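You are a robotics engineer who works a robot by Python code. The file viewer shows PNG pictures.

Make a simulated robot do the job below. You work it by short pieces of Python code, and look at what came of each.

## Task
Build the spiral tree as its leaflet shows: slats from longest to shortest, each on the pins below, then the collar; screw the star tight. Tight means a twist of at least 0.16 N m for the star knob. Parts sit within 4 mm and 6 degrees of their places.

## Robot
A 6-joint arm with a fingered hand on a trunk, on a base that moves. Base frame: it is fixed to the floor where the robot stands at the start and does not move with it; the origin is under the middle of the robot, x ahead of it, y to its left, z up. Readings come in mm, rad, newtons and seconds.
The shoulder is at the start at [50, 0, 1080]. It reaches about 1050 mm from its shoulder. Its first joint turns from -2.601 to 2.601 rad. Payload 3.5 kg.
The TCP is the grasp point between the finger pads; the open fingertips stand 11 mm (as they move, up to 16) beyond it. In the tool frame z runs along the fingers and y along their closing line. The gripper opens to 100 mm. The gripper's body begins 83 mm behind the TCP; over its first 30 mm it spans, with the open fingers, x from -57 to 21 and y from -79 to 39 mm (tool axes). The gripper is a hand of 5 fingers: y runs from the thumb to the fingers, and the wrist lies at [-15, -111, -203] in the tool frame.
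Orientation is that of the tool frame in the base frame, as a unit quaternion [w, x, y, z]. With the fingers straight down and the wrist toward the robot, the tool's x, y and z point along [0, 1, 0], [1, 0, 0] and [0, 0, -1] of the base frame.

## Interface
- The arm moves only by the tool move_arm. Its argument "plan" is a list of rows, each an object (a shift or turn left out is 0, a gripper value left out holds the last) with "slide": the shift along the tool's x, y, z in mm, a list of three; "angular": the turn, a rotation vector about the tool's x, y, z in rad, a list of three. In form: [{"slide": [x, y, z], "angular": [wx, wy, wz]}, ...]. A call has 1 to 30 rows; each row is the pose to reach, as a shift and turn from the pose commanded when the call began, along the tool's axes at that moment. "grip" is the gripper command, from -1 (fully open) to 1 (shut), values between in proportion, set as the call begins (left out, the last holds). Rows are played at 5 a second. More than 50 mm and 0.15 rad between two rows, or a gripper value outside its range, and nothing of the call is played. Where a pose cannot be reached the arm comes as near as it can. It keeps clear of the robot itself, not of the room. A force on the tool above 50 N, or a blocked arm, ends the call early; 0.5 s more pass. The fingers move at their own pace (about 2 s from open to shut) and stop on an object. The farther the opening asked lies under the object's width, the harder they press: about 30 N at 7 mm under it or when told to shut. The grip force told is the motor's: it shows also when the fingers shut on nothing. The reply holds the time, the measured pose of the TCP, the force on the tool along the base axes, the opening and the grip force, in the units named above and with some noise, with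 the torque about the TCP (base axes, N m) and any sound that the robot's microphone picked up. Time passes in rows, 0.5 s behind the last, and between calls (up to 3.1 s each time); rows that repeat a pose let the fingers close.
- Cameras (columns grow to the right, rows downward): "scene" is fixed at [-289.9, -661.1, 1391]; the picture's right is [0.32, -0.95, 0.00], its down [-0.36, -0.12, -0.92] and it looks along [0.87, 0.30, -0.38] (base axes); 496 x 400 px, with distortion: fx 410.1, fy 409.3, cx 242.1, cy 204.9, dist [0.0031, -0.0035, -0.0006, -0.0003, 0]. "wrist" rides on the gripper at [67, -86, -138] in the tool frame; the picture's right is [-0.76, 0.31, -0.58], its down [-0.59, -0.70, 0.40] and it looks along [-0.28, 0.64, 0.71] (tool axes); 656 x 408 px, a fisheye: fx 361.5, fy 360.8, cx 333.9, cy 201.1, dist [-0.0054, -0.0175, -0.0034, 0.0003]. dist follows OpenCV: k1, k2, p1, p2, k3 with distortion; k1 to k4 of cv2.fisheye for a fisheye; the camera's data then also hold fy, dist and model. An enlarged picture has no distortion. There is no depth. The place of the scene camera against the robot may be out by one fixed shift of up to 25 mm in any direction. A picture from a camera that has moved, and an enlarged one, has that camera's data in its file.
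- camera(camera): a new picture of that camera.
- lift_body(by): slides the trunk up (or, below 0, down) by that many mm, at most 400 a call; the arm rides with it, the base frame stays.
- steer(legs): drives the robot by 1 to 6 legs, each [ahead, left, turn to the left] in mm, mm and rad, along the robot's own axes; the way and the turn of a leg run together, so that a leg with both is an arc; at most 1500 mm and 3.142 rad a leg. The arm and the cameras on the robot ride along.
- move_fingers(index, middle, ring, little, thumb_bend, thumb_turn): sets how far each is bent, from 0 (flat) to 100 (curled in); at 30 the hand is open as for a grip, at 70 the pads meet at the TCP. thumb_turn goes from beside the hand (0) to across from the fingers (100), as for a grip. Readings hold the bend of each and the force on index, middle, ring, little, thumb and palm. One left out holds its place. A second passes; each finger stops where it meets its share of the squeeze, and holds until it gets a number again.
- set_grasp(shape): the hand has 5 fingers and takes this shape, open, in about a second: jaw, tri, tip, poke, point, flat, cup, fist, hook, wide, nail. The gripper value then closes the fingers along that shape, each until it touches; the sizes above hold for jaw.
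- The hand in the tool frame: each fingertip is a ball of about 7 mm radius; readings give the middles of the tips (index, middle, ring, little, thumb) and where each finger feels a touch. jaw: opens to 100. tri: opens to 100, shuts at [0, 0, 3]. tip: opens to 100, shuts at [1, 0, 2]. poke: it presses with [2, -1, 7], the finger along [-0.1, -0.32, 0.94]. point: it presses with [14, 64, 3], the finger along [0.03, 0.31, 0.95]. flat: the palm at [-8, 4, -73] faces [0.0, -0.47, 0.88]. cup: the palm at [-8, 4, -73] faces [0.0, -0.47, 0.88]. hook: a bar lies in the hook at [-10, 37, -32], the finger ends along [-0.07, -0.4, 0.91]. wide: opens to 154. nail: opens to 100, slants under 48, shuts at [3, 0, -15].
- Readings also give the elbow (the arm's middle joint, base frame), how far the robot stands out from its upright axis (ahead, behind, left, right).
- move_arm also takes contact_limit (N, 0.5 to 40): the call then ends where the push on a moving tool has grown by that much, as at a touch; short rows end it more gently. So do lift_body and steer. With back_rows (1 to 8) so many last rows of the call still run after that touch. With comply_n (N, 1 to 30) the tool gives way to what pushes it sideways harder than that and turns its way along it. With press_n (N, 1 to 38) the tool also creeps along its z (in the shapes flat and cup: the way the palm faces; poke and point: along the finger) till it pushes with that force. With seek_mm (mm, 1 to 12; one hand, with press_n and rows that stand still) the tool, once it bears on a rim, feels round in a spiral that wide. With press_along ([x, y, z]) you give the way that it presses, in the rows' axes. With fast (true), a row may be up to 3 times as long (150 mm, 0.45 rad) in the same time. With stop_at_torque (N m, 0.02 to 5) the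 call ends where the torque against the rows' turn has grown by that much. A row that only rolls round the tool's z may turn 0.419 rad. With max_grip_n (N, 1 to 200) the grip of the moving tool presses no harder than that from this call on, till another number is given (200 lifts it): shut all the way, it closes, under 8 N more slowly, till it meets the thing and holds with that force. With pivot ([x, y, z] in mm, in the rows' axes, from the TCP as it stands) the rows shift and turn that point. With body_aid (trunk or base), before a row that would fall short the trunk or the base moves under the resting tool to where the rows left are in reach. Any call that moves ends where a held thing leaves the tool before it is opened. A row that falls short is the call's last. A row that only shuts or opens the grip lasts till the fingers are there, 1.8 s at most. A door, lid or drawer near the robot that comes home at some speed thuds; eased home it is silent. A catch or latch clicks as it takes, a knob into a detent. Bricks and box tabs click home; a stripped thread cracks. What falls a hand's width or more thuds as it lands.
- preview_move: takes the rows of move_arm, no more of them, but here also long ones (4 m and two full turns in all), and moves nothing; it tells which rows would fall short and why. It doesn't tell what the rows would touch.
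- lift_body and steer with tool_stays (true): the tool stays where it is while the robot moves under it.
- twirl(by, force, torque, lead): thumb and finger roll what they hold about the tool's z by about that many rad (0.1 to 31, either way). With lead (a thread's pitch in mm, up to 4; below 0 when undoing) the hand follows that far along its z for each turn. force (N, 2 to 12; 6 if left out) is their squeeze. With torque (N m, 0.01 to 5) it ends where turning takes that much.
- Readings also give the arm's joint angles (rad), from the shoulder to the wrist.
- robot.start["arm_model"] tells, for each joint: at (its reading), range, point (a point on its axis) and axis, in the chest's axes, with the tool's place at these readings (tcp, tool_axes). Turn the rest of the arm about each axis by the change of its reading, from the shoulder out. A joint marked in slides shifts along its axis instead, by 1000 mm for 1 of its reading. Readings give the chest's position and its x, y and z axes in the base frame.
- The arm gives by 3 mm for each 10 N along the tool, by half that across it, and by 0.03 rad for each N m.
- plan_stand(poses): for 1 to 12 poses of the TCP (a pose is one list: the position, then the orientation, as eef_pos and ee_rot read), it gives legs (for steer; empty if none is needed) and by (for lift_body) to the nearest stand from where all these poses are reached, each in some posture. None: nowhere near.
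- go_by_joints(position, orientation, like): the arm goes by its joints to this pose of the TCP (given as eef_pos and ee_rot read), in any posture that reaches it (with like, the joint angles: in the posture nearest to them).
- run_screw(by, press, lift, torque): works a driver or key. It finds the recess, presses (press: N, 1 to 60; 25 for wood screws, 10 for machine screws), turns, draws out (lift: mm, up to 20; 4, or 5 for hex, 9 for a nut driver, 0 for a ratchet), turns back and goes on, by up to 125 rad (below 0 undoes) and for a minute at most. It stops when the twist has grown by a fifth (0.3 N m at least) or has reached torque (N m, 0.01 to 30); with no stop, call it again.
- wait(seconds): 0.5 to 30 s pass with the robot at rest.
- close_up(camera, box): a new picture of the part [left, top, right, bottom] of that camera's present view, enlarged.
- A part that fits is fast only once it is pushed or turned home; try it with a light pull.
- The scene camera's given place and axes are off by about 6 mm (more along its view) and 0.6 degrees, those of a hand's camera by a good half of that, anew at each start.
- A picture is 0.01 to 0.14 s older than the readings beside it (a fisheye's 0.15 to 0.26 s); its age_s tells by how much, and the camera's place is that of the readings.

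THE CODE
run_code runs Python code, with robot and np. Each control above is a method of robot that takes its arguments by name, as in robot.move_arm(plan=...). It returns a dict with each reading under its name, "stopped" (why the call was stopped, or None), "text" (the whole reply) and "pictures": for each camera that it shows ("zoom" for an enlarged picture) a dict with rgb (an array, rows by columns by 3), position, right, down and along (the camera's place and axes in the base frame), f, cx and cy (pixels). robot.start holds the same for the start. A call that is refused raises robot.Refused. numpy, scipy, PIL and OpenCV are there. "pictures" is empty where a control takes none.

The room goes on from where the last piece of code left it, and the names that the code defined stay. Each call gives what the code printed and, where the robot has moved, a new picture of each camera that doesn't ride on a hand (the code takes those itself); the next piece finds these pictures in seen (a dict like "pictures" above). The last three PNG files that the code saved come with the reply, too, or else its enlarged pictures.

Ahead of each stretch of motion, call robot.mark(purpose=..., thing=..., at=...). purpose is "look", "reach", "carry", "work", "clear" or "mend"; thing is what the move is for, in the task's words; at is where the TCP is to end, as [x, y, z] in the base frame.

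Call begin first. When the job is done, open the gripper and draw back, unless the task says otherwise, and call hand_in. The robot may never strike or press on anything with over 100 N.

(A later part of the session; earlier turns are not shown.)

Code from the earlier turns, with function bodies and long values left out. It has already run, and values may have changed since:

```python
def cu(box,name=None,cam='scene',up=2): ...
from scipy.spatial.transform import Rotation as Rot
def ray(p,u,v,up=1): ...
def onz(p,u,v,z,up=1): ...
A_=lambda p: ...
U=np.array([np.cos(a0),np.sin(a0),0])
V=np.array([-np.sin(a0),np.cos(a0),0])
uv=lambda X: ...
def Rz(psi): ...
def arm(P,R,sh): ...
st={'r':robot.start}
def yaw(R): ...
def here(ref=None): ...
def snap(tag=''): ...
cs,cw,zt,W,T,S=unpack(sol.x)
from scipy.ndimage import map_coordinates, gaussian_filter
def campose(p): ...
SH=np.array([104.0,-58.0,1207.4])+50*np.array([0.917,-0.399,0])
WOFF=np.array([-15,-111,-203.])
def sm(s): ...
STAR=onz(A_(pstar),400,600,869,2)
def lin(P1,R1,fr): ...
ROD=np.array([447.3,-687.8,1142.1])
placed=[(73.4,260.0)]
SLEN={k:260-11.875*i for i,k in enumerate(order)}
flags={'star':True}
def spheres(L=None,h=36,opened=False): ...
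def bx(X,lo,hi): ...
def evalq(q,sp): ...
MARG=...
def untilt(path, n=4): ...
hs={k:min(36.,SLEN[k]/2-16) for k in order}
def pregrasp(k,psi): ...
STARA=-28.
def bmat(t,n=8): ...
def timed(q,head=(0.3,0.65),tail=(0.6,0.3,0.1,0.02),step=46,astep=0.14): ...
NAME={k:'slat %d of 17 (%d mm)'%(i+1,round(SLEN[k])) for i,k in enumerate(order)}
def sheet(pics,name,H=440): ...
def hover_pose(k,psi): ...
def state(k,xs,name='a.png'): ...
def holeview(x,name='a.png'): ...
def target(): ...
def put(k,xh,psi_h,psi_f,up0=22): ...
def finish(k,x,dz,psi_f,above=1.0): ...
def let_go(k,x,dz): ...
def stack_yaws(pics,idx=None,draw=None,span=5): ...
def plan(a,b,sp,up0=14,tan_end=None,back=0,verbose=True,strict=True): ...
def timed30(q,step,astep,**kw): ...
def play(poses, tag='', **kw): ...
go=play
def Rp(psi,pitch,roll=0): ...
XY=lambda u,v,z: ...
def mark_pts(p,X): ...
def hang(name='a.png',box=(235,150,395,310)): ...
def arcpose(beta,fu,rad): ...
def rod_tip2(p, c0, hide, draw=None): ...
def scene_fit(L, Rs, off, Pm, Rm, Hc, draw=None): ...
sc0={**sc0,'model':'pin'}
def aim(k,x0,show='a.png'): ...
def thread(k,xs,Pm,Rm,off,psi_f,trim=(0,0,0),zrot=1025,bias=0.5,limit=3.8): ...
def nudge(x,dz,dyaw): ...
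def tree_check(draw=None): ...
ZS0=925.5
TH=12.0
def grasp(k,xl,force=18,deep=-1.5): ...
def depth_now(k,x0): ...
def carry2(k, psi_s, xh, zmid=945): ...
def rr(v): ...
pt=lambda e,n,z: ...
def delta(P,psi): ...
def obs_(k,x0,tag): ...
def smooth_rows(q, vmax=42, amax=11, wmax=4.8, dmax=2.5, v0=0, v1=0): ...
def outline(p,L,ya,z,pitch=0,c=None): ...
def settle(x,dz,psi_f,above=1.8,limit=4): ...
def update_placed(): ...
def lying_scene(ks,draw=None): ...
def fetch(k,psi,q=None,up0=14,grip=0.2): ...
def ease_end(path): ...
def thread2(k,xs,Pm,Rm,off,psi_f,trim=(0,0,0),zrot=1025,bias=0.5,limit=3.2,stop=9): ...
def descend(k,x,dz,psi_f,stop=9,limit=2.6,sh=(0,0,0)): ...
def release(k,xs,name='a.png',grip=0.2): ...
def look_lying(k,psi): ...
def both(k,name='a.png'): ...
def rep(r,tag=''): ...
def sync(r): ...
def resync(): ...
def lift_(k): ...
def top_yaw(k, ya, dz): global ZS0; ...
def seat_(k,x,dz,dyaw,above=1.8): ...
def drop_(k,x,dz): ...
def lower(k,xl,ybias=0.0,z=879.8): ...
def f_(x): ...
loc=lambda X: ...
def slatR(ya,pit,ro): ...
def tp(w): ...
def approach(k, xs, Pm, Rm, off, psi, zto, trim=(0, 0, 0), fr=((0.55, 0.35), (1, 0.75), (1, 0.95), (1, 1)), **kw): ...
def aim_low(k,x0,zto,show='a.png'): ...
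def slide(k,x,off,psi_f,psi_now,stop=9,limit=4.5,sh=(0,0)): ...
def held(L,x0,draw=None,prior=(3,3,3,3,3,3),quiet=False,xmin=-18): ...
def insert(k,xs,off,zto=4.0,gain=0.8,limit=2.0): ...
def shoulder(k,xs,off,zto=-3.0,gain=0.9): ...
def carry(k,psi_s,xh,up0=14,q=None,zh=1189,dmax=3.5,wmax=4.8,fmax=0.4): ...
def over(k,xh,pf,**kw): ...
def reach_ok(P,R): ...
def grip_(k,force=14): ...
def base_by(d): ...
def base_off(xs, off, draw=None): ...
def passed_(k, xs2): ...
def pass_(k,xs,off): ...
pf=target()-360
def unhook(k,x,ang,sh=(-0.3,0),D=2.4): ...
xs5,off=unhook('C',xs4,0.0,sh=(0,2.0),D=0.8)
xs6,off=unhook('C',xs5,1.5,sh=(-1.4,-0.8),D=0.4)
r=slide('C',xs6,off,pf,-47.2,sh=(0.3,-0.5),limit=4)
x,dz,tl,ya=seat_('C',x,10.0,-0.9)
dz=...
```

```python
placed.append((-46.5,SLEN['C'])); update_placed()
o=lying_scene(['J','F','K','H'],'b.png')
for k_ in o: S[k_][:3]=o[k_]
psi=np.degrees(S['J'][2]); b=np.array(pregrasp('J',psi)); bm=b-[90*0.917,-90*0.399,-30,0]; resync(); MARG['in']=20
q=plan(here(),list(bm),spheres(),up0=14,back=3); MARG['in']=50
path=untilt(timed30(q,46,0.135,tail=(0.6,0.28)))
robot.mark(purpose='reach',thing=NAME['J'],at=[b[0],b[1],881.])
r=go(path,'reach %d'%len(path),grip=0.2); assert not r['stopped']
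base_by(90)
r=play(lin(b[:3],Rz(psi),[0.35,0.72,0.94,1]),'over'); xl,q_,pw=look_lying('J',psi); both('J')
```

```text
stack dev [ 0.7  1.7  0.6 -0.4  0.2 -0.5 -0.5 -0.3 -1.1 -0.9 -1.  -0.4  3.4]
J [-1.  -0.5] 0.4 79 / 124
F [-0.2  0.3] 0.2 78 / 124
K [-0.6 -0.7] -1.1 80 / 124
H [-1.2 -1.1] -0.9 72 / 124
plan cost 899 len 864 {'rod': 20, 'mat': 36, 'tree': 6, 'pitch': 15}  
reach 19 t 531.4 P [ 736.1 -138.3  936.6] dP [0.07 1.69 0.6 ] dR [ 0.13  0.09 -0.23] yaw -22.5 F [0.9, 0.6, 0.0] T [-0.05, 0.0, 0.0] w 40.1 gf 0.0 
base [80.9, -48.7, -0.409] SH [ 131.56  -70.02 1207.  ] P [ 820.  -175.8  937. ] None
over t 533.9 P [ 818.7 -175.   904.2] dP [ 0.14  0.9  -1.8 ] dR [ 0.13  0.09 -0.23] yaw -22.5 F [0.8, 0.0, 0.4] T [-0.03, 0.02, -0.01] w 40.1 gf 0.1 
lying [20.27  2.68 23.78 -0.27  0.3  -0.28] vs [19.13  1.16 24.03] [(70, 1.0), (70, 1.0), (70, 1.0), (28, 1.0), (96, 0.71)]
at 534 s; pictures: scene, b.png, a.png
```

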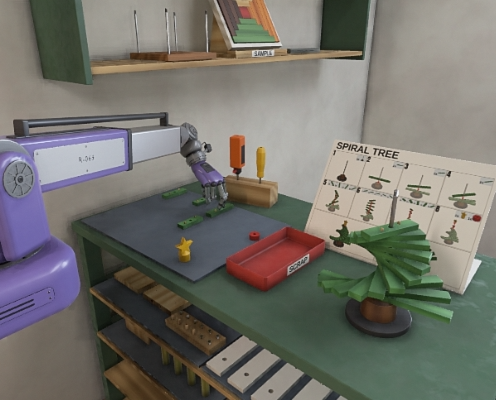

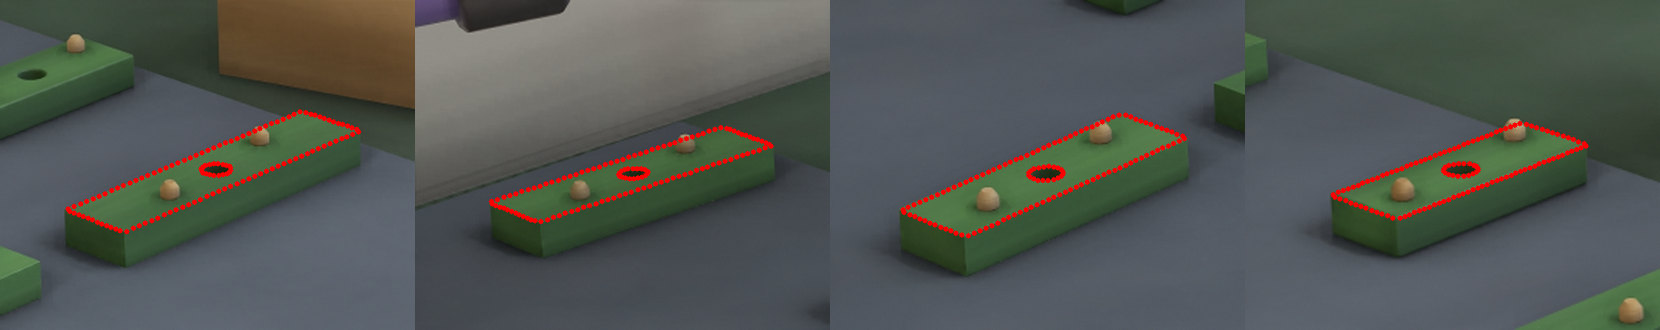

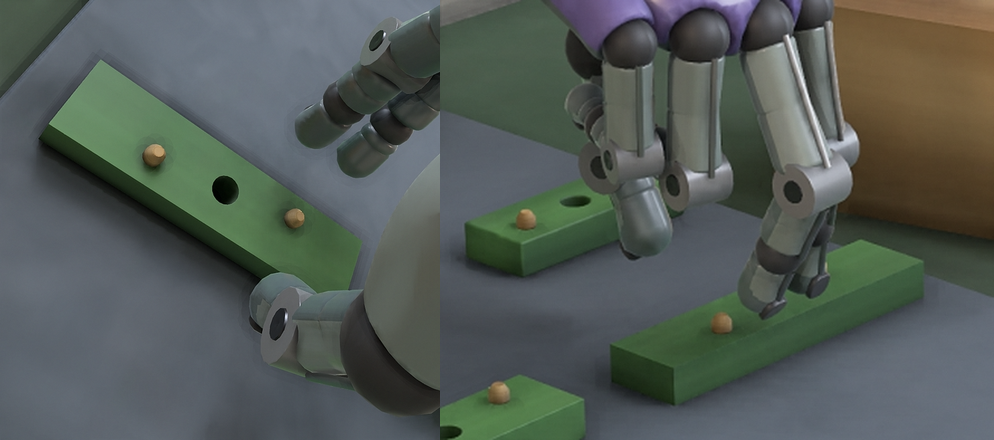

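```python
placed[-1]=(-46.5,placed[-1][1]); ya,dev=stack_yaws([A_(cu([310,195,460,345]))],draw='b.png',span=4); print(dev.round(1))
hs.update({'J':15,'F':14,'K':14,'H':13})
r=lower('J',xl,z=880.2); r=grip_('J',14); xh=lift_('J'); both('J')
```

```text
[ 0.8  1.7  0.6 -0.4  0.1 -0.5 -0.6 -0.4 -1.2 -1.  -1.3 -0.4 -0.5]
down t 535.2 P [ 822.5 -180.2  880.9] dP [ 0.38  0.12 -0.37] dR [ 0.02  0.11 -0.17] yaw -22.1 F [-0.7, -0.5, 1.8] T [0.03, -0.01, 0.01] w 40.1 gf 0.0 
[0.0, 0.0, 0.1, 0.1, 1.1, 0.1] [None, None, None, None, [4.1, -30.6, 12.3]]
grip t 537.8 P [ 822.6 -180.2  880.8] dP [ 0.48  0.12 -0.47] dR [ 0.04  0.23 -0.17] yaw -22.1 F [0.3, 0.2, 0.6] T [-0.01, -0.04, -0.01] w 21.6 gf 14.4 
[6.1, 7.1, 0.1, 0.0, 13.9, 0.0] [[8.3, 11.9, 3.8], [-8.2, 11.1, 4.2], None, None, [0.4, -14.0, 3.0]]
lift t 538.8 P [ 822.3 -179.5  890.1] dP [ 0.18  0.82 -0.17] dR [ 0.04  0.22 -0.04] yaw -22.0 F [0.3, 0.1, -0.8] T [-0.02, 0.01, -0.03] w 21.6 gf 13.9 
[6.1, 6.9, 0.0, 0.1, 13.1, 0.0] [[7.7, 12.1, 4.1], [-7.9, 11.2, 4.5], None, None, [0.8, -13.8, 3.2]]
held [15.17 -0.59 -1.41  0.5   2.53  1.1 ] [(54, 1.0), (54, 1.0), (54, 1.0), (27, 0.81), (95, 0.83)] hole [ 837.37 -183.68  892.56] tilt [0.6  2.35] yaw -23.2
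at 539 s; pictures: scene, b.png, a.png
```

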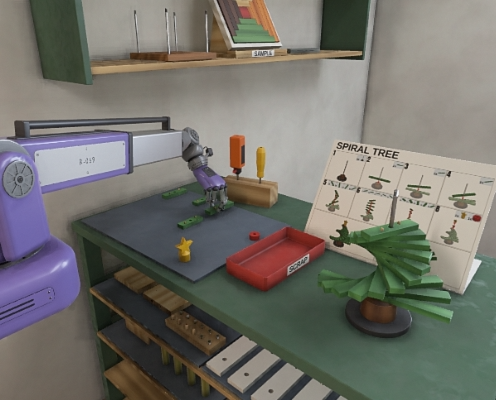

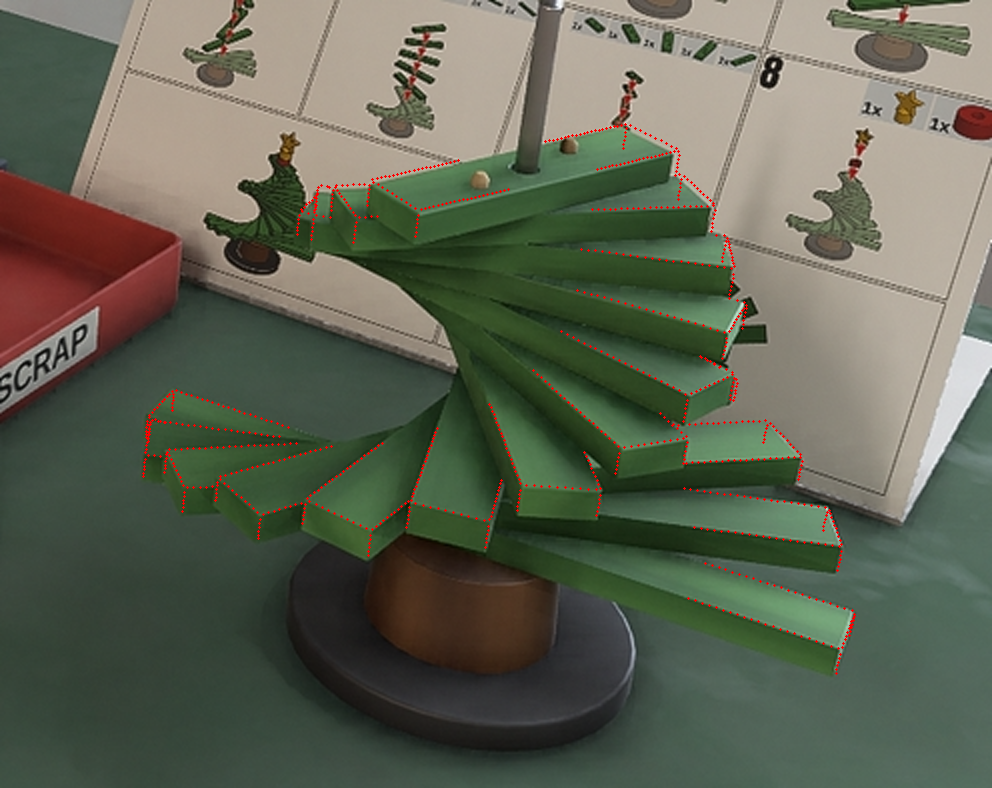

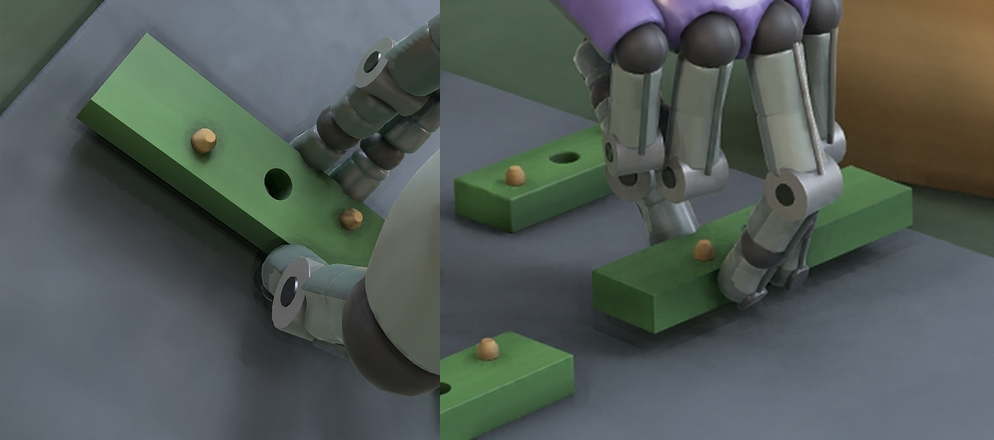

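```python
for i,a in enumerate(ya): placed[i]=(float(a),placed[i][1])
pf=-26.9
xs,Pm,Rm,off=over('J',xh,pf,fmax=0.4)
bo=base_off(xs,off)
```

```text
plan cost 918 len 911 {'rod': 20, 'driver': 20, 'mat': 4, 'pitch': 18}  
carry 28 f 0.0 t 545.2 P [ 433.9 -683.5 1187.1] dP [ 0.49 -1.82 -1.9 ] dR [-0.22  0.05  0.14] yaw -25.9 F [0.2, 0.2, -0.4] T [0.0, 0.0, 0.0] w 19.6 gf 13.3 
[6.8, 6.7, 0.1, 0.0, 13.4, 0.1] [[9.1, 11.0, 4.1], [-8.0, 11.6, 3.2], None, None, [-0.3, -16.0, 2.8]]
held [15.57 -0.78 -0.18 -0.06  1.81  0.36] [(54, 0.96), (54, 1.0), (54, 0.98), (26, 0.69), (90, 0.83)] hole [ 448.98 -687.13 1187.98] tilt [-0.21  1.85] yaw -26.3
tip [ 446.95 -686.94] (np.float64(-0.05), np.float64(-0.15), np.float64(-0.15), 0.76, 0.53) wrist off [ 2.03 -0.19 45.53] scene shift [1.5  2.35] (61, 194) left [0.47 0.05] => off [ 3.04  0.79 47.65]
approach t 546.5 P [ 432.1 -681.7 1159.3] dP [ 1.67  0.62 -0.05] dR [-0.04 -0.03  0.25] yaw -26.3 F [0.4, -0.9, -0.3] T [-0.02, -0.03, 0.04] w 20.0 gf 13.9 
[0.569, 1.819, 0.0, 0.154, -0.564, -1.501, 0.991]
held [15.28 -1.49 -0.96  0.32  1.18 -0.52] [(54, 1.0), (54, 1.0), (54, 1.0), (27, 0.81), (87, 0.78)] hole [ 447.17 -688.04 1159.86] tilt [ 0.39 -0.62] yaw -25.9
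low: wrist lateral -0.53 [ 0.48 -0.88] width 7.629664541397125 39 scene [ 0.13 -0.72] (38, 199) left [ 0.03 -0.05] => off [-0.14  0.56 16.26]
base: hole over base [-1.04 -0.04] score 1.13
at 547 s; pictures: scene, b.png, a.png
```

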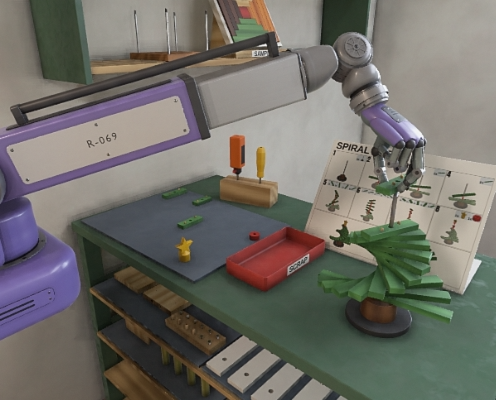

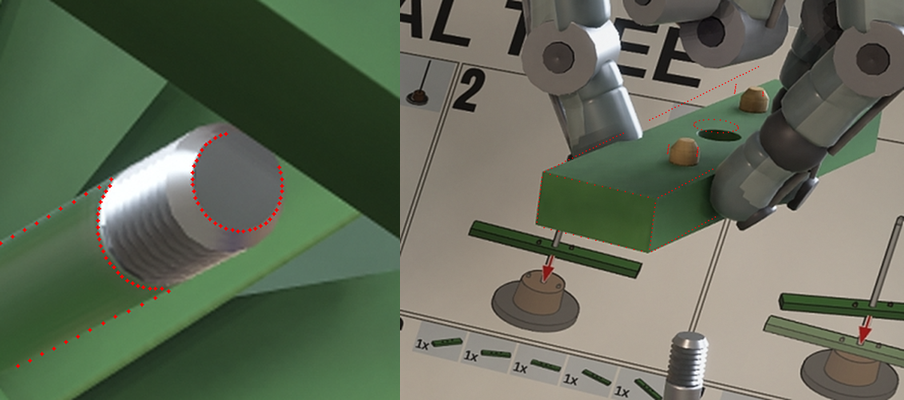

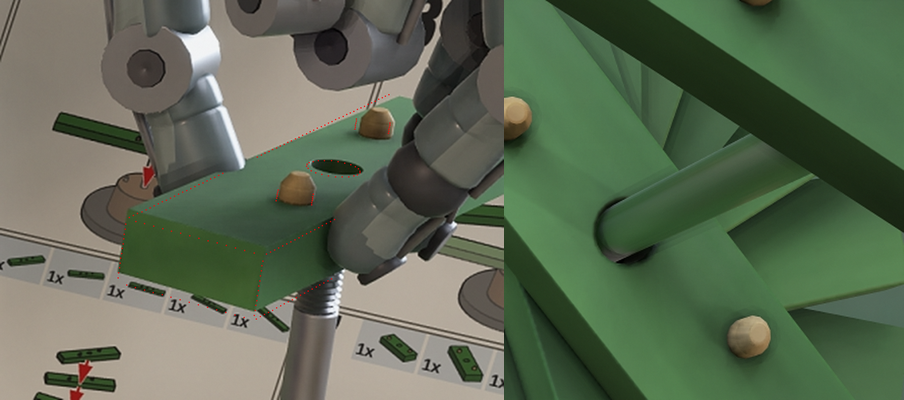

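```python
def scene_pitch(k,xs,off,draw='a.png'):
    Pm,Rm=campose(snap()); Hc=Pm+Rm.apply(xs[:3]); res=[]
    for dp in np.arange(-4,4.1,1.0):
        Rs=Rm*Rot.from_rotvec(np.radians(xs[3:6]+[0,dp,0])); dr=[]; v,e1,e2,n,I=scene_fit(SLEN[k]-0.6,Rs,off,Pm,Rm,Hc,dr); res.append((n[0],dp,v,dr))
    print([(r_[1],r_[0]) for r_ in res]); n=np.array([r_[0] for r_ in res],float); i=gaussian_filter(n,0.6).argmax(); w=np.maximum(n-0.7*n[i],0); w[np.abs(np.arange(len(n))-i)>1]=0
    dp=(w*[r_[1] for r_ in res]).sum()/w.sum(); print('pitch change %.1f'%dp,'shift',res[i][2]); sheet(res[i][3],draw,H=500)
    x=xs.copy(); x[4]+=dp; return x,off+res[i][2][0]*e1+res[i][2][1]*e2
xs_,off_=scene_pitch('J',xs,off); print(off_)
```

```text
[(np.float64(-4.0), 58), (np.float64(-3.0), 72), (np.float64(-2.0), 58), (np.float64(-1.0), 65), (np.float64(0.0), 38), (np.float64(1.0), 47), (np.float64(2.0), 58), (np.float64(3.0), 35), (np.float64(4.0), 34)]
pitch change -3.0 shift [ 0.15 -1.03]
[-0.45  0.73 15.28]
at 547 s; pictures: a.png
```

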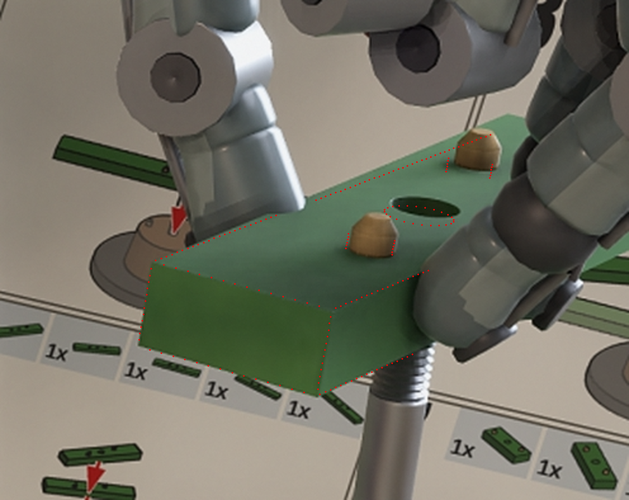

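```python
off=np.array([-0.65,0.6,16.1])
xs3,off,ok=pass_('J',xs,off); print(ok)
if ok:
    r=slide('J',xs3,off,pf,yaw(campose(snap())[1])-xs3[5],sh=-0.3*off[:2]); x,dz,tl,ya=state('J',xs3,'b.png'); print(r['finger forces'])
```

```text
insert t 548.3 P [ 431.5 -683.5 1144.6] dP [ 0.55 -0.7  -2.65] dR [-0.04 -0.03  0.25] yaw -26.3 F [0.0, -0.2, -0.8] T [0.01, 0.0, 0.02] w 20.0 gf 14.1 
held [15.27 -1.32 -0.94  0.    1.34  0.35] [(54, 1.0), (54, 1.0), (54, 1.0), (28, 0.82), (96, 0.86)] hole [ 447.44 -688.92 1146.09] tilt [ 0.14 -0.44] yaw -26.7
low: wrist lateral 0.14 [ 0.48 -0.88] width 7.594086068005339 38 scene [0.55 0.44] (58, 195) left [0.06 0.  ] => off [0.79 0.33 4.52]
in-hand change [-0.   0.2  0.  -0.3  0.2  0.9] [6.9, 6.4, 0.0, 0.1, 13.2, 0.0] [0.567, 1.798, 0.0, 0.15, -0.565, -1.484, 1.004]
shoulder t 549.5 P [ 430.9 -683.2 1138.6] dP [ 0.66 -0.09 -1.13] dR [-0.04 -0.03  0.25] yaw -26.3 F [0.1, 0.7, -0.6] T [0.0, -0.02, -0.01] w 20.0 gf 14.0 
held [15.3  -1.27 -1.03 -0.11  2.03  0.36] [(54, 1.0), (54, 1.0), (54, 1.0), (27, 0.85), (94, 0.96)] hole [ 446.15 -688.49 1140.16] tilt [-0.03  0.37] yaw -26.8
low: wrist lateral -0.00 [ 0.48 -0.87] width 7.668336481206808 31 scene [0.31 0.74] (53, 189) left [0.02 0.02] => off [ 0.45  0.27 -1.39]
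in-hand change [ 0.   0.  -0.1 -0.1  0.7  0. ] [7.0, 6.0, 0.1, 0.0, 13.1, 0.0] [0.567, 1.789, 0.0, 0.148, -0.565, -1.475, 1.009]
True
slide t 552.2 P [ 430.6 -682.1 1088.8] dP [ 0.48  1.05 -0.72] dR [-0.04 -0.03  0.38] yaw -26.3 F [0.6, 0.0, -0.3] T [-0.02, 0.01, 0.01] w 20.0 gf 13.8 
held [15.46 -1.28 -1.2  -0.18  1.79  0.71] [(62, 0.98), (65, 0.98), (68, 0.93), (28, 0.71), (82, 0.89)] hole [ 445.16 -689.9  1089.41] tilt [-0.02  0.01] yaw -27.1
over seat 8.0
[6.8, 5.8, 0.0, 0.1, 13.3, 0.0]
at 552 s; pictures: scene, a.png, b.png
```

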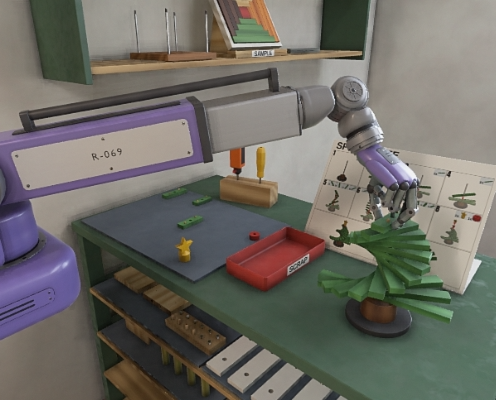

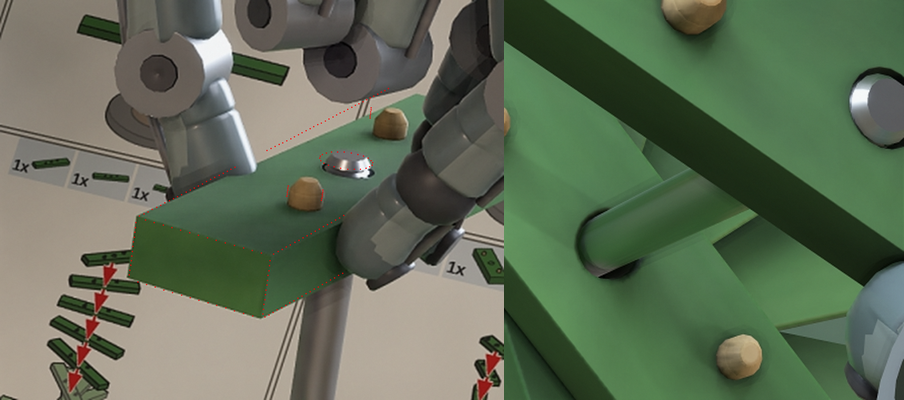

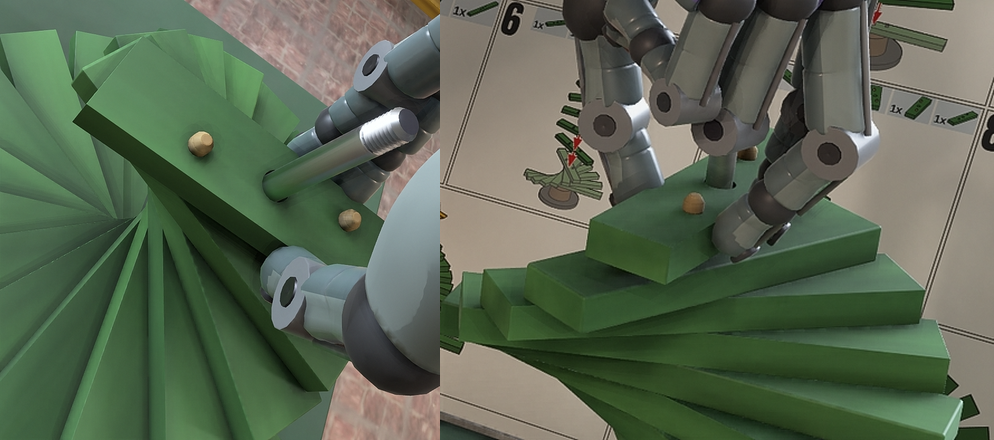

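```python
def drop_(k,x,dz):
    x,dz,tl,ya=release(k,x+[0,0,max(dz,0),0,0,0])
    if dz>1.8 or abs(tl[1])>3.5 or abs(tl[0])>3.5: raise Exception('not seated')
    placed.append((ya,SLEN[k])); print('SEATED',k)
x,dz,tl,ya=seat_('J',x,dz,0.0)
if dz<4.2 and st['r']['ft_force'][2]<2.5 and not st['r']['stopped']: drop_('J',x,dz)
```

```text
seat 6.2 t 553.4 P [ 432.5 -683.3 1080.8] dP [ 2.38 -0.15 -2.56] dR [-0.04 -0.03  0.38] yaw -26.3 F [0.5, 1.1, 0.0] T [0.0, 0.01, 0.0] w 16.2 gf 14.2 
held [15.2  -1.57 -1.51  0.92  1.12 -1.2 ] [(61, 0.85), (65, 1.0), (66, 0.98), (28, 0.86), (82, 0.88)] hole [ 447.33 -688.45 1083.26] tilt [ 1.15 -0.62] yaw -25.2
over seat 1.1
[5.2, 5.8, 0.0, 0.0, 11.5, 0.0] [[7.7, 11.1, 2.6], [-9.1, 11.6, 4.2], None, None, [-0.4, -14.2, 1.2]]
open t 555.3 P [ 432.4 -683.5 1080.8] dP [ 2.28 -0.35 -2.56] dR [-0.04 -0.03  0.38] yaw -26.3 F [0.5, 0.2, -0.4] T [0.0, 0.02, -0.05] w 39.2 gf 0.1 
held [15.45 -1.6  -0.07 -0.47  1.99 -1.22] [(63, 0.89), (70, 1.0), (68, 0.99), (26, 0.96), (79, 0.91)] hole [ 447.42 -688.68 1081.81] tilt [-0.25  0.23] yaw -25.2
over seat -0.4
SEATED J
at 555 s; pictures: scene, a.png
```

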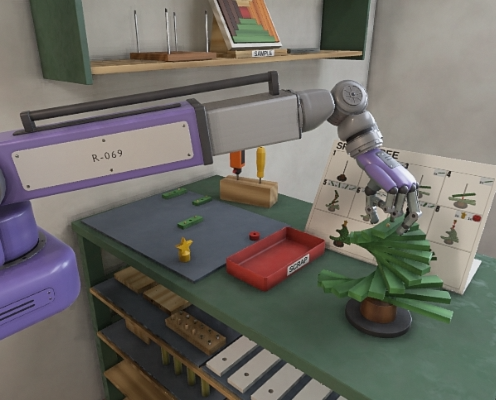

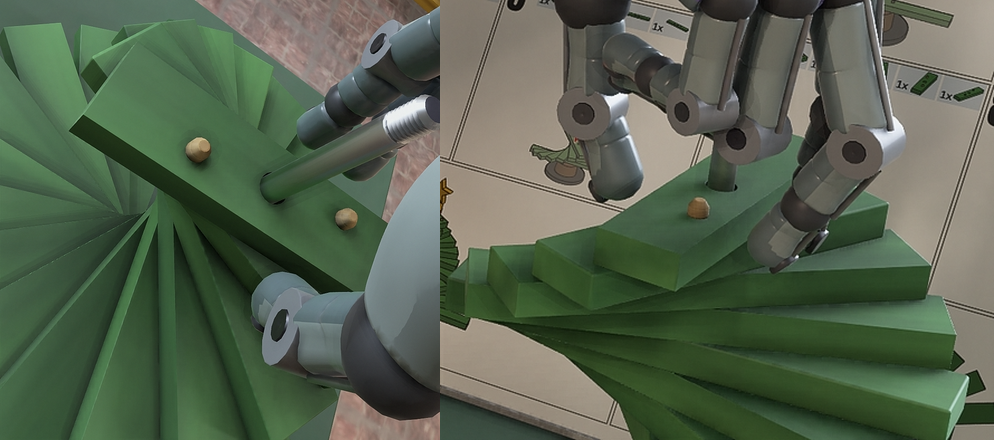

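```python
pa=cu([200,120,300,215]); sheet([pa],'a.png',H=800); p=A_(pa); s=pa['rgb'].shape[0]/800
print(pa['rgb'].shape)
psi=np.degrees(S['F'][2])+180; b=pregrasp('F',psi); Wc=np.array([b[0],b[1],880])+Rz(psi).apply(WOFF); print(uv(Wc),arm([b[0],b[1],880],Rz(psi),SH))
```

```text
(394, 496, 3)
[ 874.22  263.77 1083.  ] (np.float64(787.5009787419184), np.float64(68.96455130011609), np.float64(-9.059503228900024))
at 555 s; pictures: a.png
```

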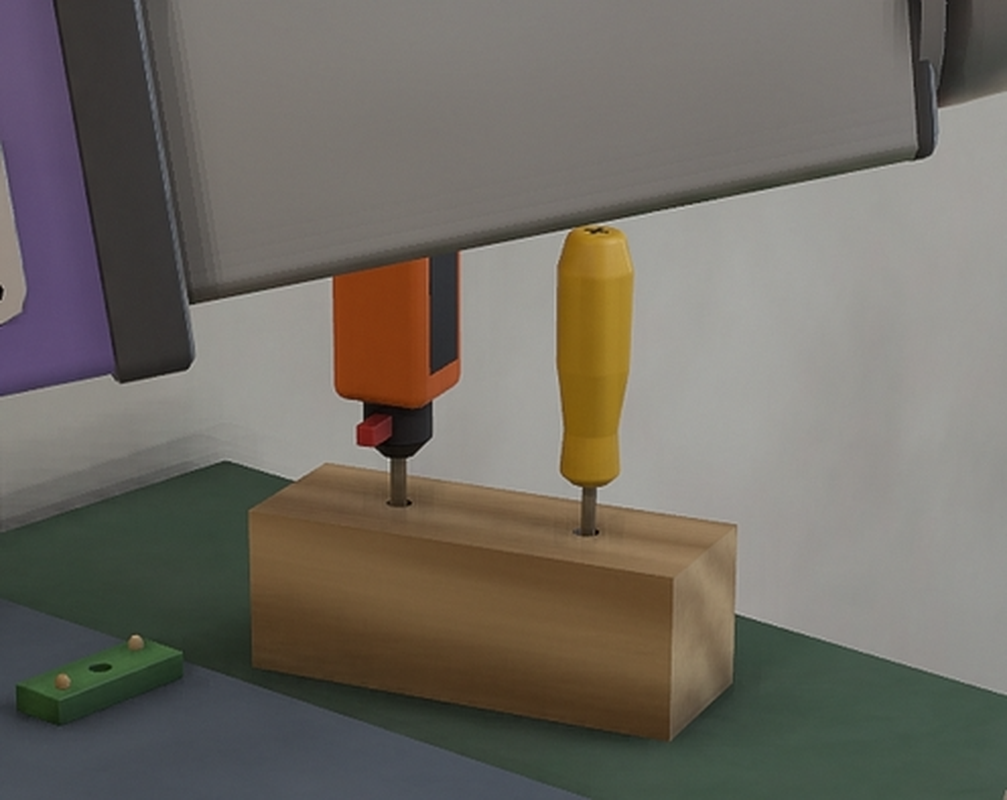

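```python
B1=onz(p,254*s,667*s,864); B2=onz(p,670*s,741*s,864); B3=onz(p,733*s,682*s,864); print(uv(B1),uv(B2),uv(B3))
o_,d_=ray(p,671*s,577*s); t=np.linalg.norm((B2-o_)[:2])/np.linalg.norm(d_[:2]); zt=(o_+d_*t)[2]; print('block top',zt)
D1=onz(p,398*s,503*s,zt); D2=onz(p,587*s,534*s,zt); print(uv(D1),uv(D2))
o_,d_=ray(A_(sc0),237,135); t=np.linalg.norm((D1-o_)[:2])/np.linalg.norm(d_[:2]); print('orange top',(o_+d_*t)[2])
```

```text
[936.23 232.07 864.  ] [987.05  51.61 864.  ] [1054.     70.22  864.  ]
block top 933.3902483076839
[982.85 192.19 933.39] [1004.02  108.91  933.39]
orange top 1091.155641546874
at 555 s; pictures: none, as the robot has not moved
```

```python
def evalq(q,sp):
    c,s=np.cos(np.radians(q[:,3]))[:,None],np.sin(np.radians(q[:,3]))[:,None]
    f=lambda p: np.stack([q[:,0:1]+c*p[:,0]+s*p[:,1],q[:,1:2]+s*p[:,0]-c*p[:,1],q[:,2:3]-p[:,2]+0*c],-1)
    X=f(sp); Wc=f(WOFF[None])[:,0]; d=Wc-SH; Lw=np.linalg.norm(d,axis=1); dd=d/Lw[:,None]
    X=np.concatenate([X,Wc[:,None]-dd[:,None]*np.array([60,120,180,240])[None,:,None]],1); r_=np.r_[sp[:,3],[55,60,70,75]]
    Xu=np.stack([X@U,X@V,X[...,2]],-1); D_=X[...,:2]-ROD[:2]
    o={'rod':np.hypot(np.linalg.norm(D_,axis=-1),np.maximum(0,X[...,2]-ROD[2]))-4,'shelf':bx(Xu,[495,230,1288],[2000,600,2000]),'wall':465-Xu[...,1],
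       'driver':np.minimum(bx(Xu,[934,45,0],[1060,250,936]),bx(Xu,[955,85,0],[1030,220,1095])),
       'leaf':np.minimum(bx(Xu,[870,-600,0],[1100,-135,960]),bx(Xu,[920,-600,0],[1100,-135,1140])),'tray':bx(Xu,[592,-250,0],[845,-108,905]),'mat':X[...,2]-887}
    if flags['star']:
        e=np.array([np.cos(np.radians(STARA)),np.sin(np.radians(STARA))]); E=X[...,:2]-STAR[:2]
        o['star']=bx(np.stack([E@e,E@[-e[1],e[0]],X[...,2]],-1),[-25,-13,0],[25,13,932])
    dt=[]
    for i,(a,Li) in enumerate(placed):
        e=np.array([np.cos(np.radians(a)),np.sin(np.radians(a))]); dt.append(bx(np.stack([D_@e,D_@[-e[1],e[0]],X[...,2]],-1),[-Li/2,-13,ZS0+TH*(i-1)],[Li/2,13,ZS0+TH*i]))
    o['tree']=np.min(dt,0)
    o={k:(v-r_).min(1) for k,v in o.items()}
    el=np.degrees(np.arcsin(dd[:,2])); dl=q[:,3]-90-np.degrees(np.arctan2(d[:,1],d[:,0]))
    pit=np.degrees(np.arccos(0.6023*np.cos(np.radians(el))*np.cos(np.radians(dl))-0.7983*np.sin(np.radians(el))))
    o['in']=Lw-484; o['out']=812-Lw; o['pitch']=114.5-pit; o['cam']=np.maximum(71-dl,(2.5-el)*3)
    return o
resync(); MARG['in']=20
q=plan(here(),pregrasp('F',psi),spheres(),up0=18,back=10,tan_end=[0,0,1,0]); print(q[::40].round(0)); MARG['in']=50
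print(evalq(q[:120:10],spheres())['rod'].round(0))
```

```text
plan cost 1659 len 1625 {'rod': 20, 'wall': 44, 'driver': 35, 'mat': 6, 'tree': 8, 'in': 21, 'out': 28, 'pitch': 35, 'cam': 22}  
[[ 432. -683. 1081.  -26.]
 [ 419. -669. 1108.  -24.]
 [ 419. -622. 1127.  -13.]
 [ 455. -573. 1127.    1.]
 [ 520. -529. 1108.   16.]
 [ 587. -475. 1082.   32.]
 [ 640. -416. 1060.   48.]
 [ 673. -371. 1045.   59.]
 [ 684. -356. 1040.   63.]
 [ 688. -350. 1038.   64.]
 [ 715. -310. 1026.   74.]
 [ 793. -196.  989.  102.]
 [ 894.  -48.  939.  139.]]
[13. 16. 20. 20. 20. 20. 21. 23. 29. 36. 45. 55.]
at 555 s; pictures: none, as the robot has not moved
```

```python
xl=fetch('F',psi,q=q)
r=lower('F',xl,z=880.2); r=grip_('F',14); xh=lift_('F'); both('F')
ya,dev=stack_yaws([A_(cu([310,190,460,345]))],span=4); print(dev.round(1))
```

```text
reach 30 t 562.1 P [941.5  19.8 907.6] dP [ 0.47 -1.46  1.6 ] dR [ 0.06 -0.25  0.04] yaw 155.8 F [-0.4, 0.1, 0.2] T [0.02, 0.01, 0.02] w 39.1 gf 0.2 
lying [15.46 -2.22 24.8   0.02  0.22 -0.12] vs [16.94 -0.08 26.14] [(64, 0.5), (64, 1.0), (64, 1.0), (28, 0.46), (96, 1.0)]
down t 563.6 P [940.9  18.1 880.1] dP [ 1.83 -1.64  1.97] dR [ 0.06 -0.25 -0.09] yaw 155.8 F [-0.3, 0.2, 0.3] T [-0.01, 0.0, -0.01] w 39.1 gf 0.1 
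[0.0, 0.4, 0.0, 0.0, 0.3, 0.1] [None, [-12.5, 28.8, 11.5], None, None, None]
touch t 564.3 P [941.   18.1 879.9] dP [ 1.93 -1.64  2.67] dR [-0.02 -0.11 -0.09] yaw 155.8 F [-0.6, -0.4, 3.8] T [-0.13, 0.04, 0.02] w 41.0 gf 0.1 
[0.0, 0.0, 0.1, 0.0, 3.5, 0.1]
grip t 567.1 P [940.9  18.1 879.8] dP [ 1.83 -1.64  2.31] dR [-0.02 -0.11 -0.09] yaw 155.8 F [-0.1, 0.1, 3.1] T [-0.07, 0.05, 0.01] w 22.0 gf 14.2 
[6.2, 6.5, 0.1, 0.1, 15.5, 0.1] [[9.7, 8.7, 3.2], [-8.4, 10.3, 2.8], None, None, [0.2, -18.0, 4.2]]
lift t 568.1 P [939.6  19.1 888.2] dP [ 0.53 -0.64  1.71] dR [ 0.06 -0.25 -0.09] yaw 155.8 F [-0.9, -0.3, 0.2] T [0.01, 0.0, -0.01] w 21.9 gf 14.0 
[6.1, 6.6, 0.0, 0.0, 12.7, 0.1] [[9.4, 9.5, 3.3], [-8.3, 10.5, 2.7], None, None, [-0.3, -16.6, 2.8]]
held [16.19 -4.07 -2.1   0.08 -0.42 -1.52] [(46, 1.0), (46, 1.0), (46, 1.0), (27, 0.85), (96, 0.98)] hole [924.74  21.38 890.67] tilt [-0.08 -0.57] yaw 157.3
[ 0.8  1.8  0.7 -0.3  0.1 -0.5 -0.5 -0.3 -1.3 -2.3 -1.4 -0.4  1.7  2.2]
at 568 s; pictures: scene, a.png
```

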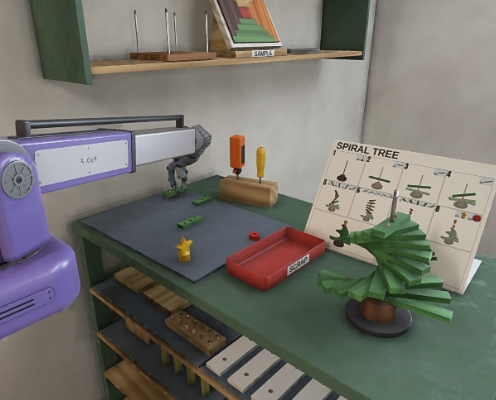

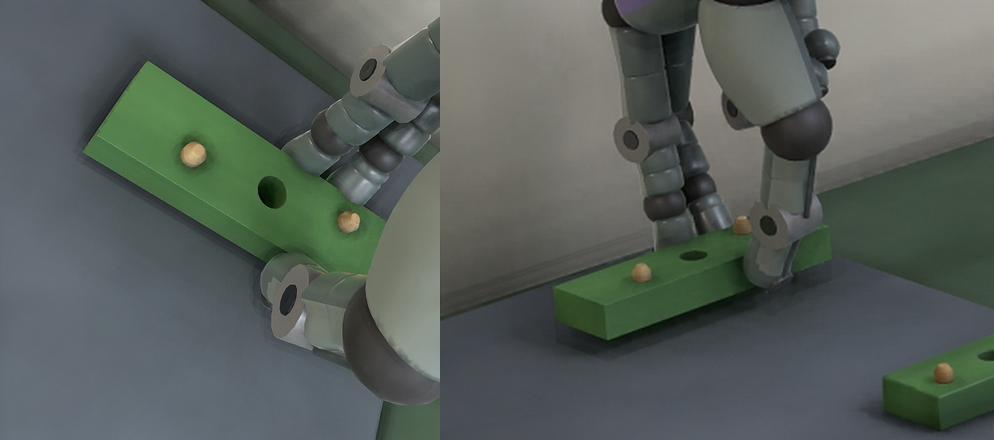

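```python
pf=-5.2
xs,Pm,Rm,off=over('F',xh,pf,fmax=0.2)
bo=base_off(xs,off)
```

```text
plan cost 1522 len 1520 {'rod': 20, 'driver': 33, 'mat': 2, 'out': 28, 'pitch': 37, 'cam': 22}  
carry A 13 f 0.0 t 571.1 P [ 842.6 -142.   967.1] dP [-0.67 -1.43  2.03] dR [ 0.16  0.04 -0.09] yaw 121.6 F [-0.5, 0.8, -0.6] T [-0.02, 0.01, 0.01] w 21.2 gf 13.7 
carry 29 f 0.2 t 577.8 P [ 430.2 -689.1 1190.5] dP [-0.56  0.94  1.5 ] dR [-0.46  0.03  0.11] yaw -6.3 F [0.2, -0.6, 0.2] T [0.02, -0.02, -0.02] w 20.7 gf 13.8 
[6.1, 6.2, 0.0, 0.0, 12.4, 0.1] [[8.4, 9.3, 4.2], [-7.8, 10.1, 2.8], None, None, [-0.6, -17.0, 3.1]]
held [15.73 -3.63 -1.28 -0.14 -0.58 -1.28] [(46, 0.98), (46, 1.0), (46, 1.0), (25, 0.96), (88, 0.97)] hole [ 447.29 -685.03 1193.02] tilt [-0.55 -0.52] yaw -5.0
tip [ 448.33 -685.87] (np.float64(-2.1), np.float64(-2.2), np.float64(-2.15), 0.82, 0.57) wrist off [-1.04  0.84 50.3 ] scene shift [ 0.91 -1.24] (74, 292) left [ 0.59 -0.48] => off [-1.24  1.17 49.56]
approach t 578.9 P [ 431.7 -690.2 1157.8] dP [-0.3   0.94  1.04] dR [-0.01  0.19 -0.11] yaw -6.8 F [-1.1, 1.0, -1.0] T [0.02, -0.02, 0.0] w 20.7 gf 14.4 
[0.63, 1.827, 0.0, 0.129, -0.377, -1.311, 0.651]
held [15.74 -3.64 -1.29 -0.18 -0.55 -1.31] [(45, 0.98), (46, 1.0), (46, 1.0), (25, 0.96), (88, 0.95)] hole [ 448.62 -688.12 1159.28] tilt [ 0.29 -0.26] yaw -5.5
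low: wrist lateral 0.40 [ 0.77 -0.64] width 7.548370271187803 39 scene [ 0.36 -0.46] (87, 284) left [ 0.02 -0.03] => off [ 0.55  0.07 16.47]
base: hole over base [ 0.7  -0.08] score 1.06
at 579 s; pictures: scene, b.png, a.png
```

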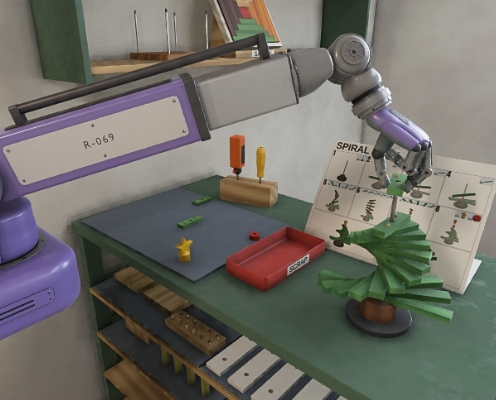

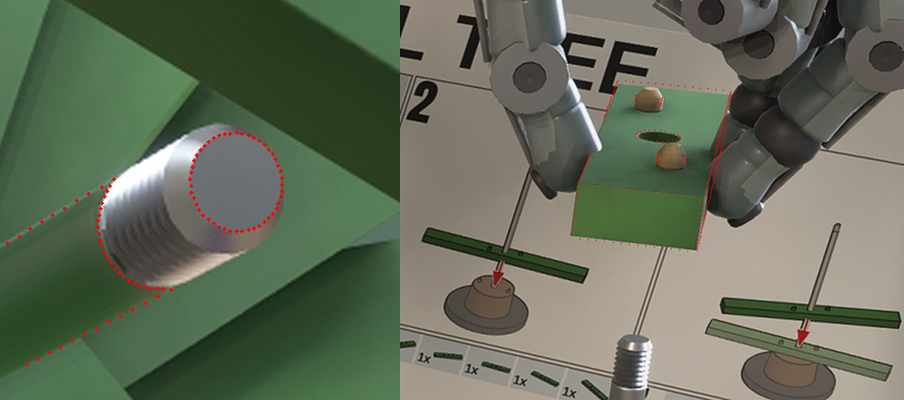

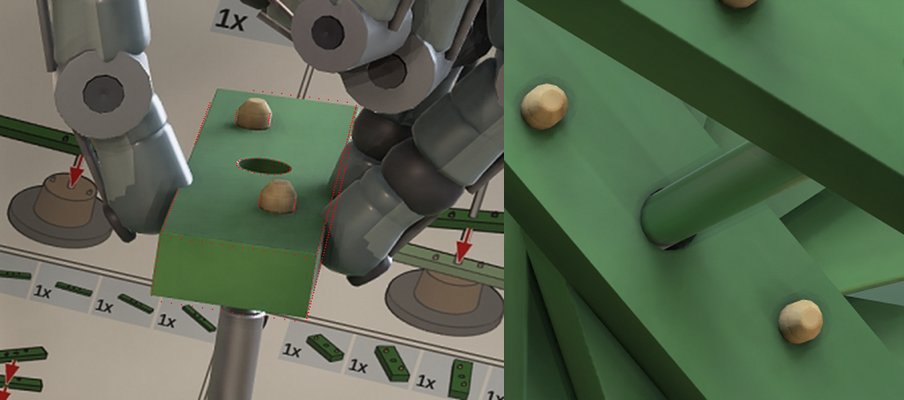

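```python
off[:2]=[0.6,0.1]
xs3,off,ok=pass_('F',xs,off); print(ok)
if ok:
    r=slide('F',xs3,off,pf,yaw(campose(snap())[1])-xs3[5],sh=-0.3*off[:2]); x,dz,tl,ya=state('F',xs3,'b.png'); print(r['finger forces'])
```

```text
insert t 580.5 P [ 429.8 -690.1 1146.7] dP [-1.72  1.12  2.41] dR [-0.01  0.19 -0.11] yaw -6.8 F [0.3, -0.5, -0.7] T [-0.01, 0.02, 0.0] w 20.7 gf 14.0 
held [15.74 -3.64 -1.29 -0.19 -0.58 -1.3 ] [(45, 1.0), (46, 1.0), (46, 1.0), (26, 0.96), (96, 0.99)] hole [ 447.85 -687.35 1147.77] tilt [ 0.29 -0.3 ] yaw -5.5
low: wrist lateral 0.66 [ 0.77 -0.64] width 7.587175588523728 32 scene [-0.14  0.03] (101, 279) left [-0.01  0.  ] => off [ 0.4  -0.56  4.36]
in-hand change [-0. -0. -0. -0. -0.  0.] [6.0, 6.0, 0.0, 0.0, 12.3, 0.1] [0.632, 1.808, 0.0, 0.127, -0.379, -1.293, 0.658]
shoulder t 581.8 P [ 431.  -689.6 1139.8] dP [-0.16  1.12  2.87] dR [-0.01  0.19 -0.11] yaw -6.8 F [-0.1, 0.2, 0.9] T [0.0, 0.03, 0.01] w 20.7 gf 14.0 
held [15.76 -3.65 -1.35 -0.23 -0.72 -1.21] [(46, 1.0), (46, 1.0), (46, 1.0), (26, 0.96), (92, 0.92)] hole [ 448.03 -686.27 1141.64] tilt [ 0.28 -0.38] yaw -5.5
low: wrist lateral -0.00 [ 0.77 -0.64] width 7.609982194226315 26 scene [0.62 0.26] (111, 273) left [0.03 0.  ] => off [ 0.45  0.57 -1.87]
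in-hand change [ 0.  -0.  -0.1 -0.  -0.1  0.1] [6.2, 6.1, 0.0, 0.1, 12.2, 0.0] [0.632, 1.798, 0.0, 0.124, -0.38, -1.283, 0.663]
True
slide t 583.9 P [ 430.7 -689.3 1101.2] dP [-0.34  1.68  2.  ] dR [-0.01  0.31  0.01] yaw -6.3 F [0.0, 0.4, 0.0] T [0.0, -0.01, 0.01] w 20.7 gf 13.8 
held [15.81 -3.67 -1.43 -0.27 -0.85 -0.91] [(60, 0.93), (60, 1.0), (62, 0.95), (26, 0.88), (80, 0.95)] hole [ 448.19 -687.89 1102.48] tilt [ 0.25 -0.51] yaw -5.4
over seat 9.1
[6.3, 6.1, 0.1, 0.0, 12.5, 0.0]
at 584 s; pictures: scene, a.png, b.png
```

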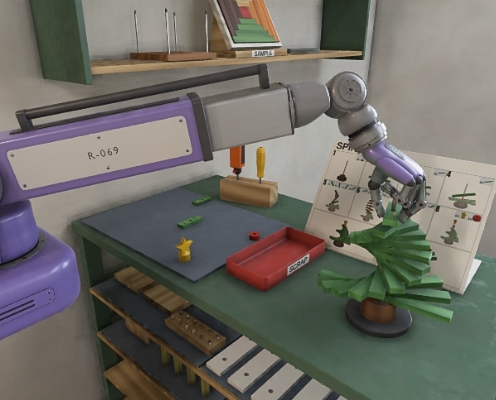

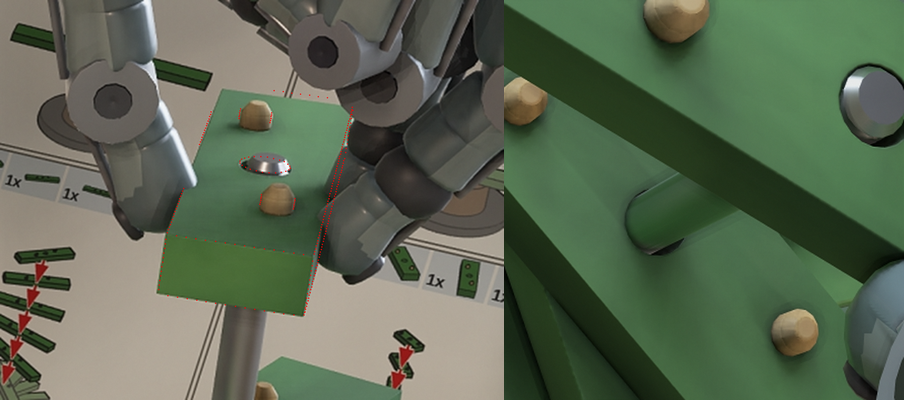

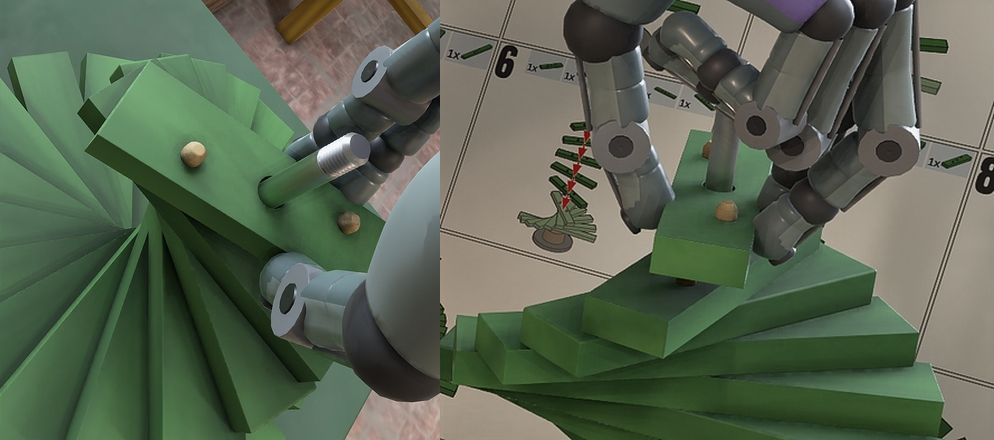

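```python
x,dz,tl,ya=seat_('F',x,dz,0.0)
if dz<4.2 and st['r']['ft_force'][2]<2.5 and not st['r']['stopped']:
    r=nudge(x,0,float(np.clip(-7.4-ya,-4,0))); drop_('F',x,dz)
```

```text
seat 7.3 t 585.2 P [ 430.  -689.9 1093.5] dP [-1.04  1.08  1.62] dR [-0.01  0.31  0.01] yaw -6.3 F [0.1, 0.3, -0.3] T [0.01, -0.01, -0.02] w 20.7 gf 14.3 
held [15.8  -3.7  -1.47 -0.27 -0.99 -0.84] [(58, 0.95), (60, 1.0), (62, 0.94), (26, 0.88), (78, 0.91)] hole [ 448.35 -688.54 1096.3 ] tilt [ 0.21 -0.66] yaw -5.4
over seat 2.2
[6.3, 6.0, 0.0, 0.0, 12.3, 0.0] [[8.3, 9.2, 4.4], [-7.9, 10.4, 2.5], None, None, [0.1, -17.2, 3.5]]
nudge t 586.4 P [ 429.3 -689.1 1093. ] dP [-1.68  1.31  1.12] dR [ 0.12  0.31 -0.14] yaw -8.5 F [-0.6, -2.9, -0.3] T [-0.01, -0.01, -0.04] w 15.7 gf 13.5 
open t 588.1 P [ 430.  -689.2 1093.7] dP [-0.98  1.21  1.82] dR [ 0.12  0.31 -0.14] yaw -8.5 F [0.0, 0.5, 0.1] T [-0.01, 0.0, -0.02] w 39.4 gf 0.2 
held [16.26 -3.16  1.22 -0.76  0.14  0.78] [(59, 0.95), (64, 1.0), (61, 1.0), (28, 0.86), (77, 0.94)] hole [ 448.4  -687.84 1092.31] tilt [-0.23  0.5 ] yaw -9.2
over seat -1.0
SEATED F
at 588 s; pictures: scene, a.png
```

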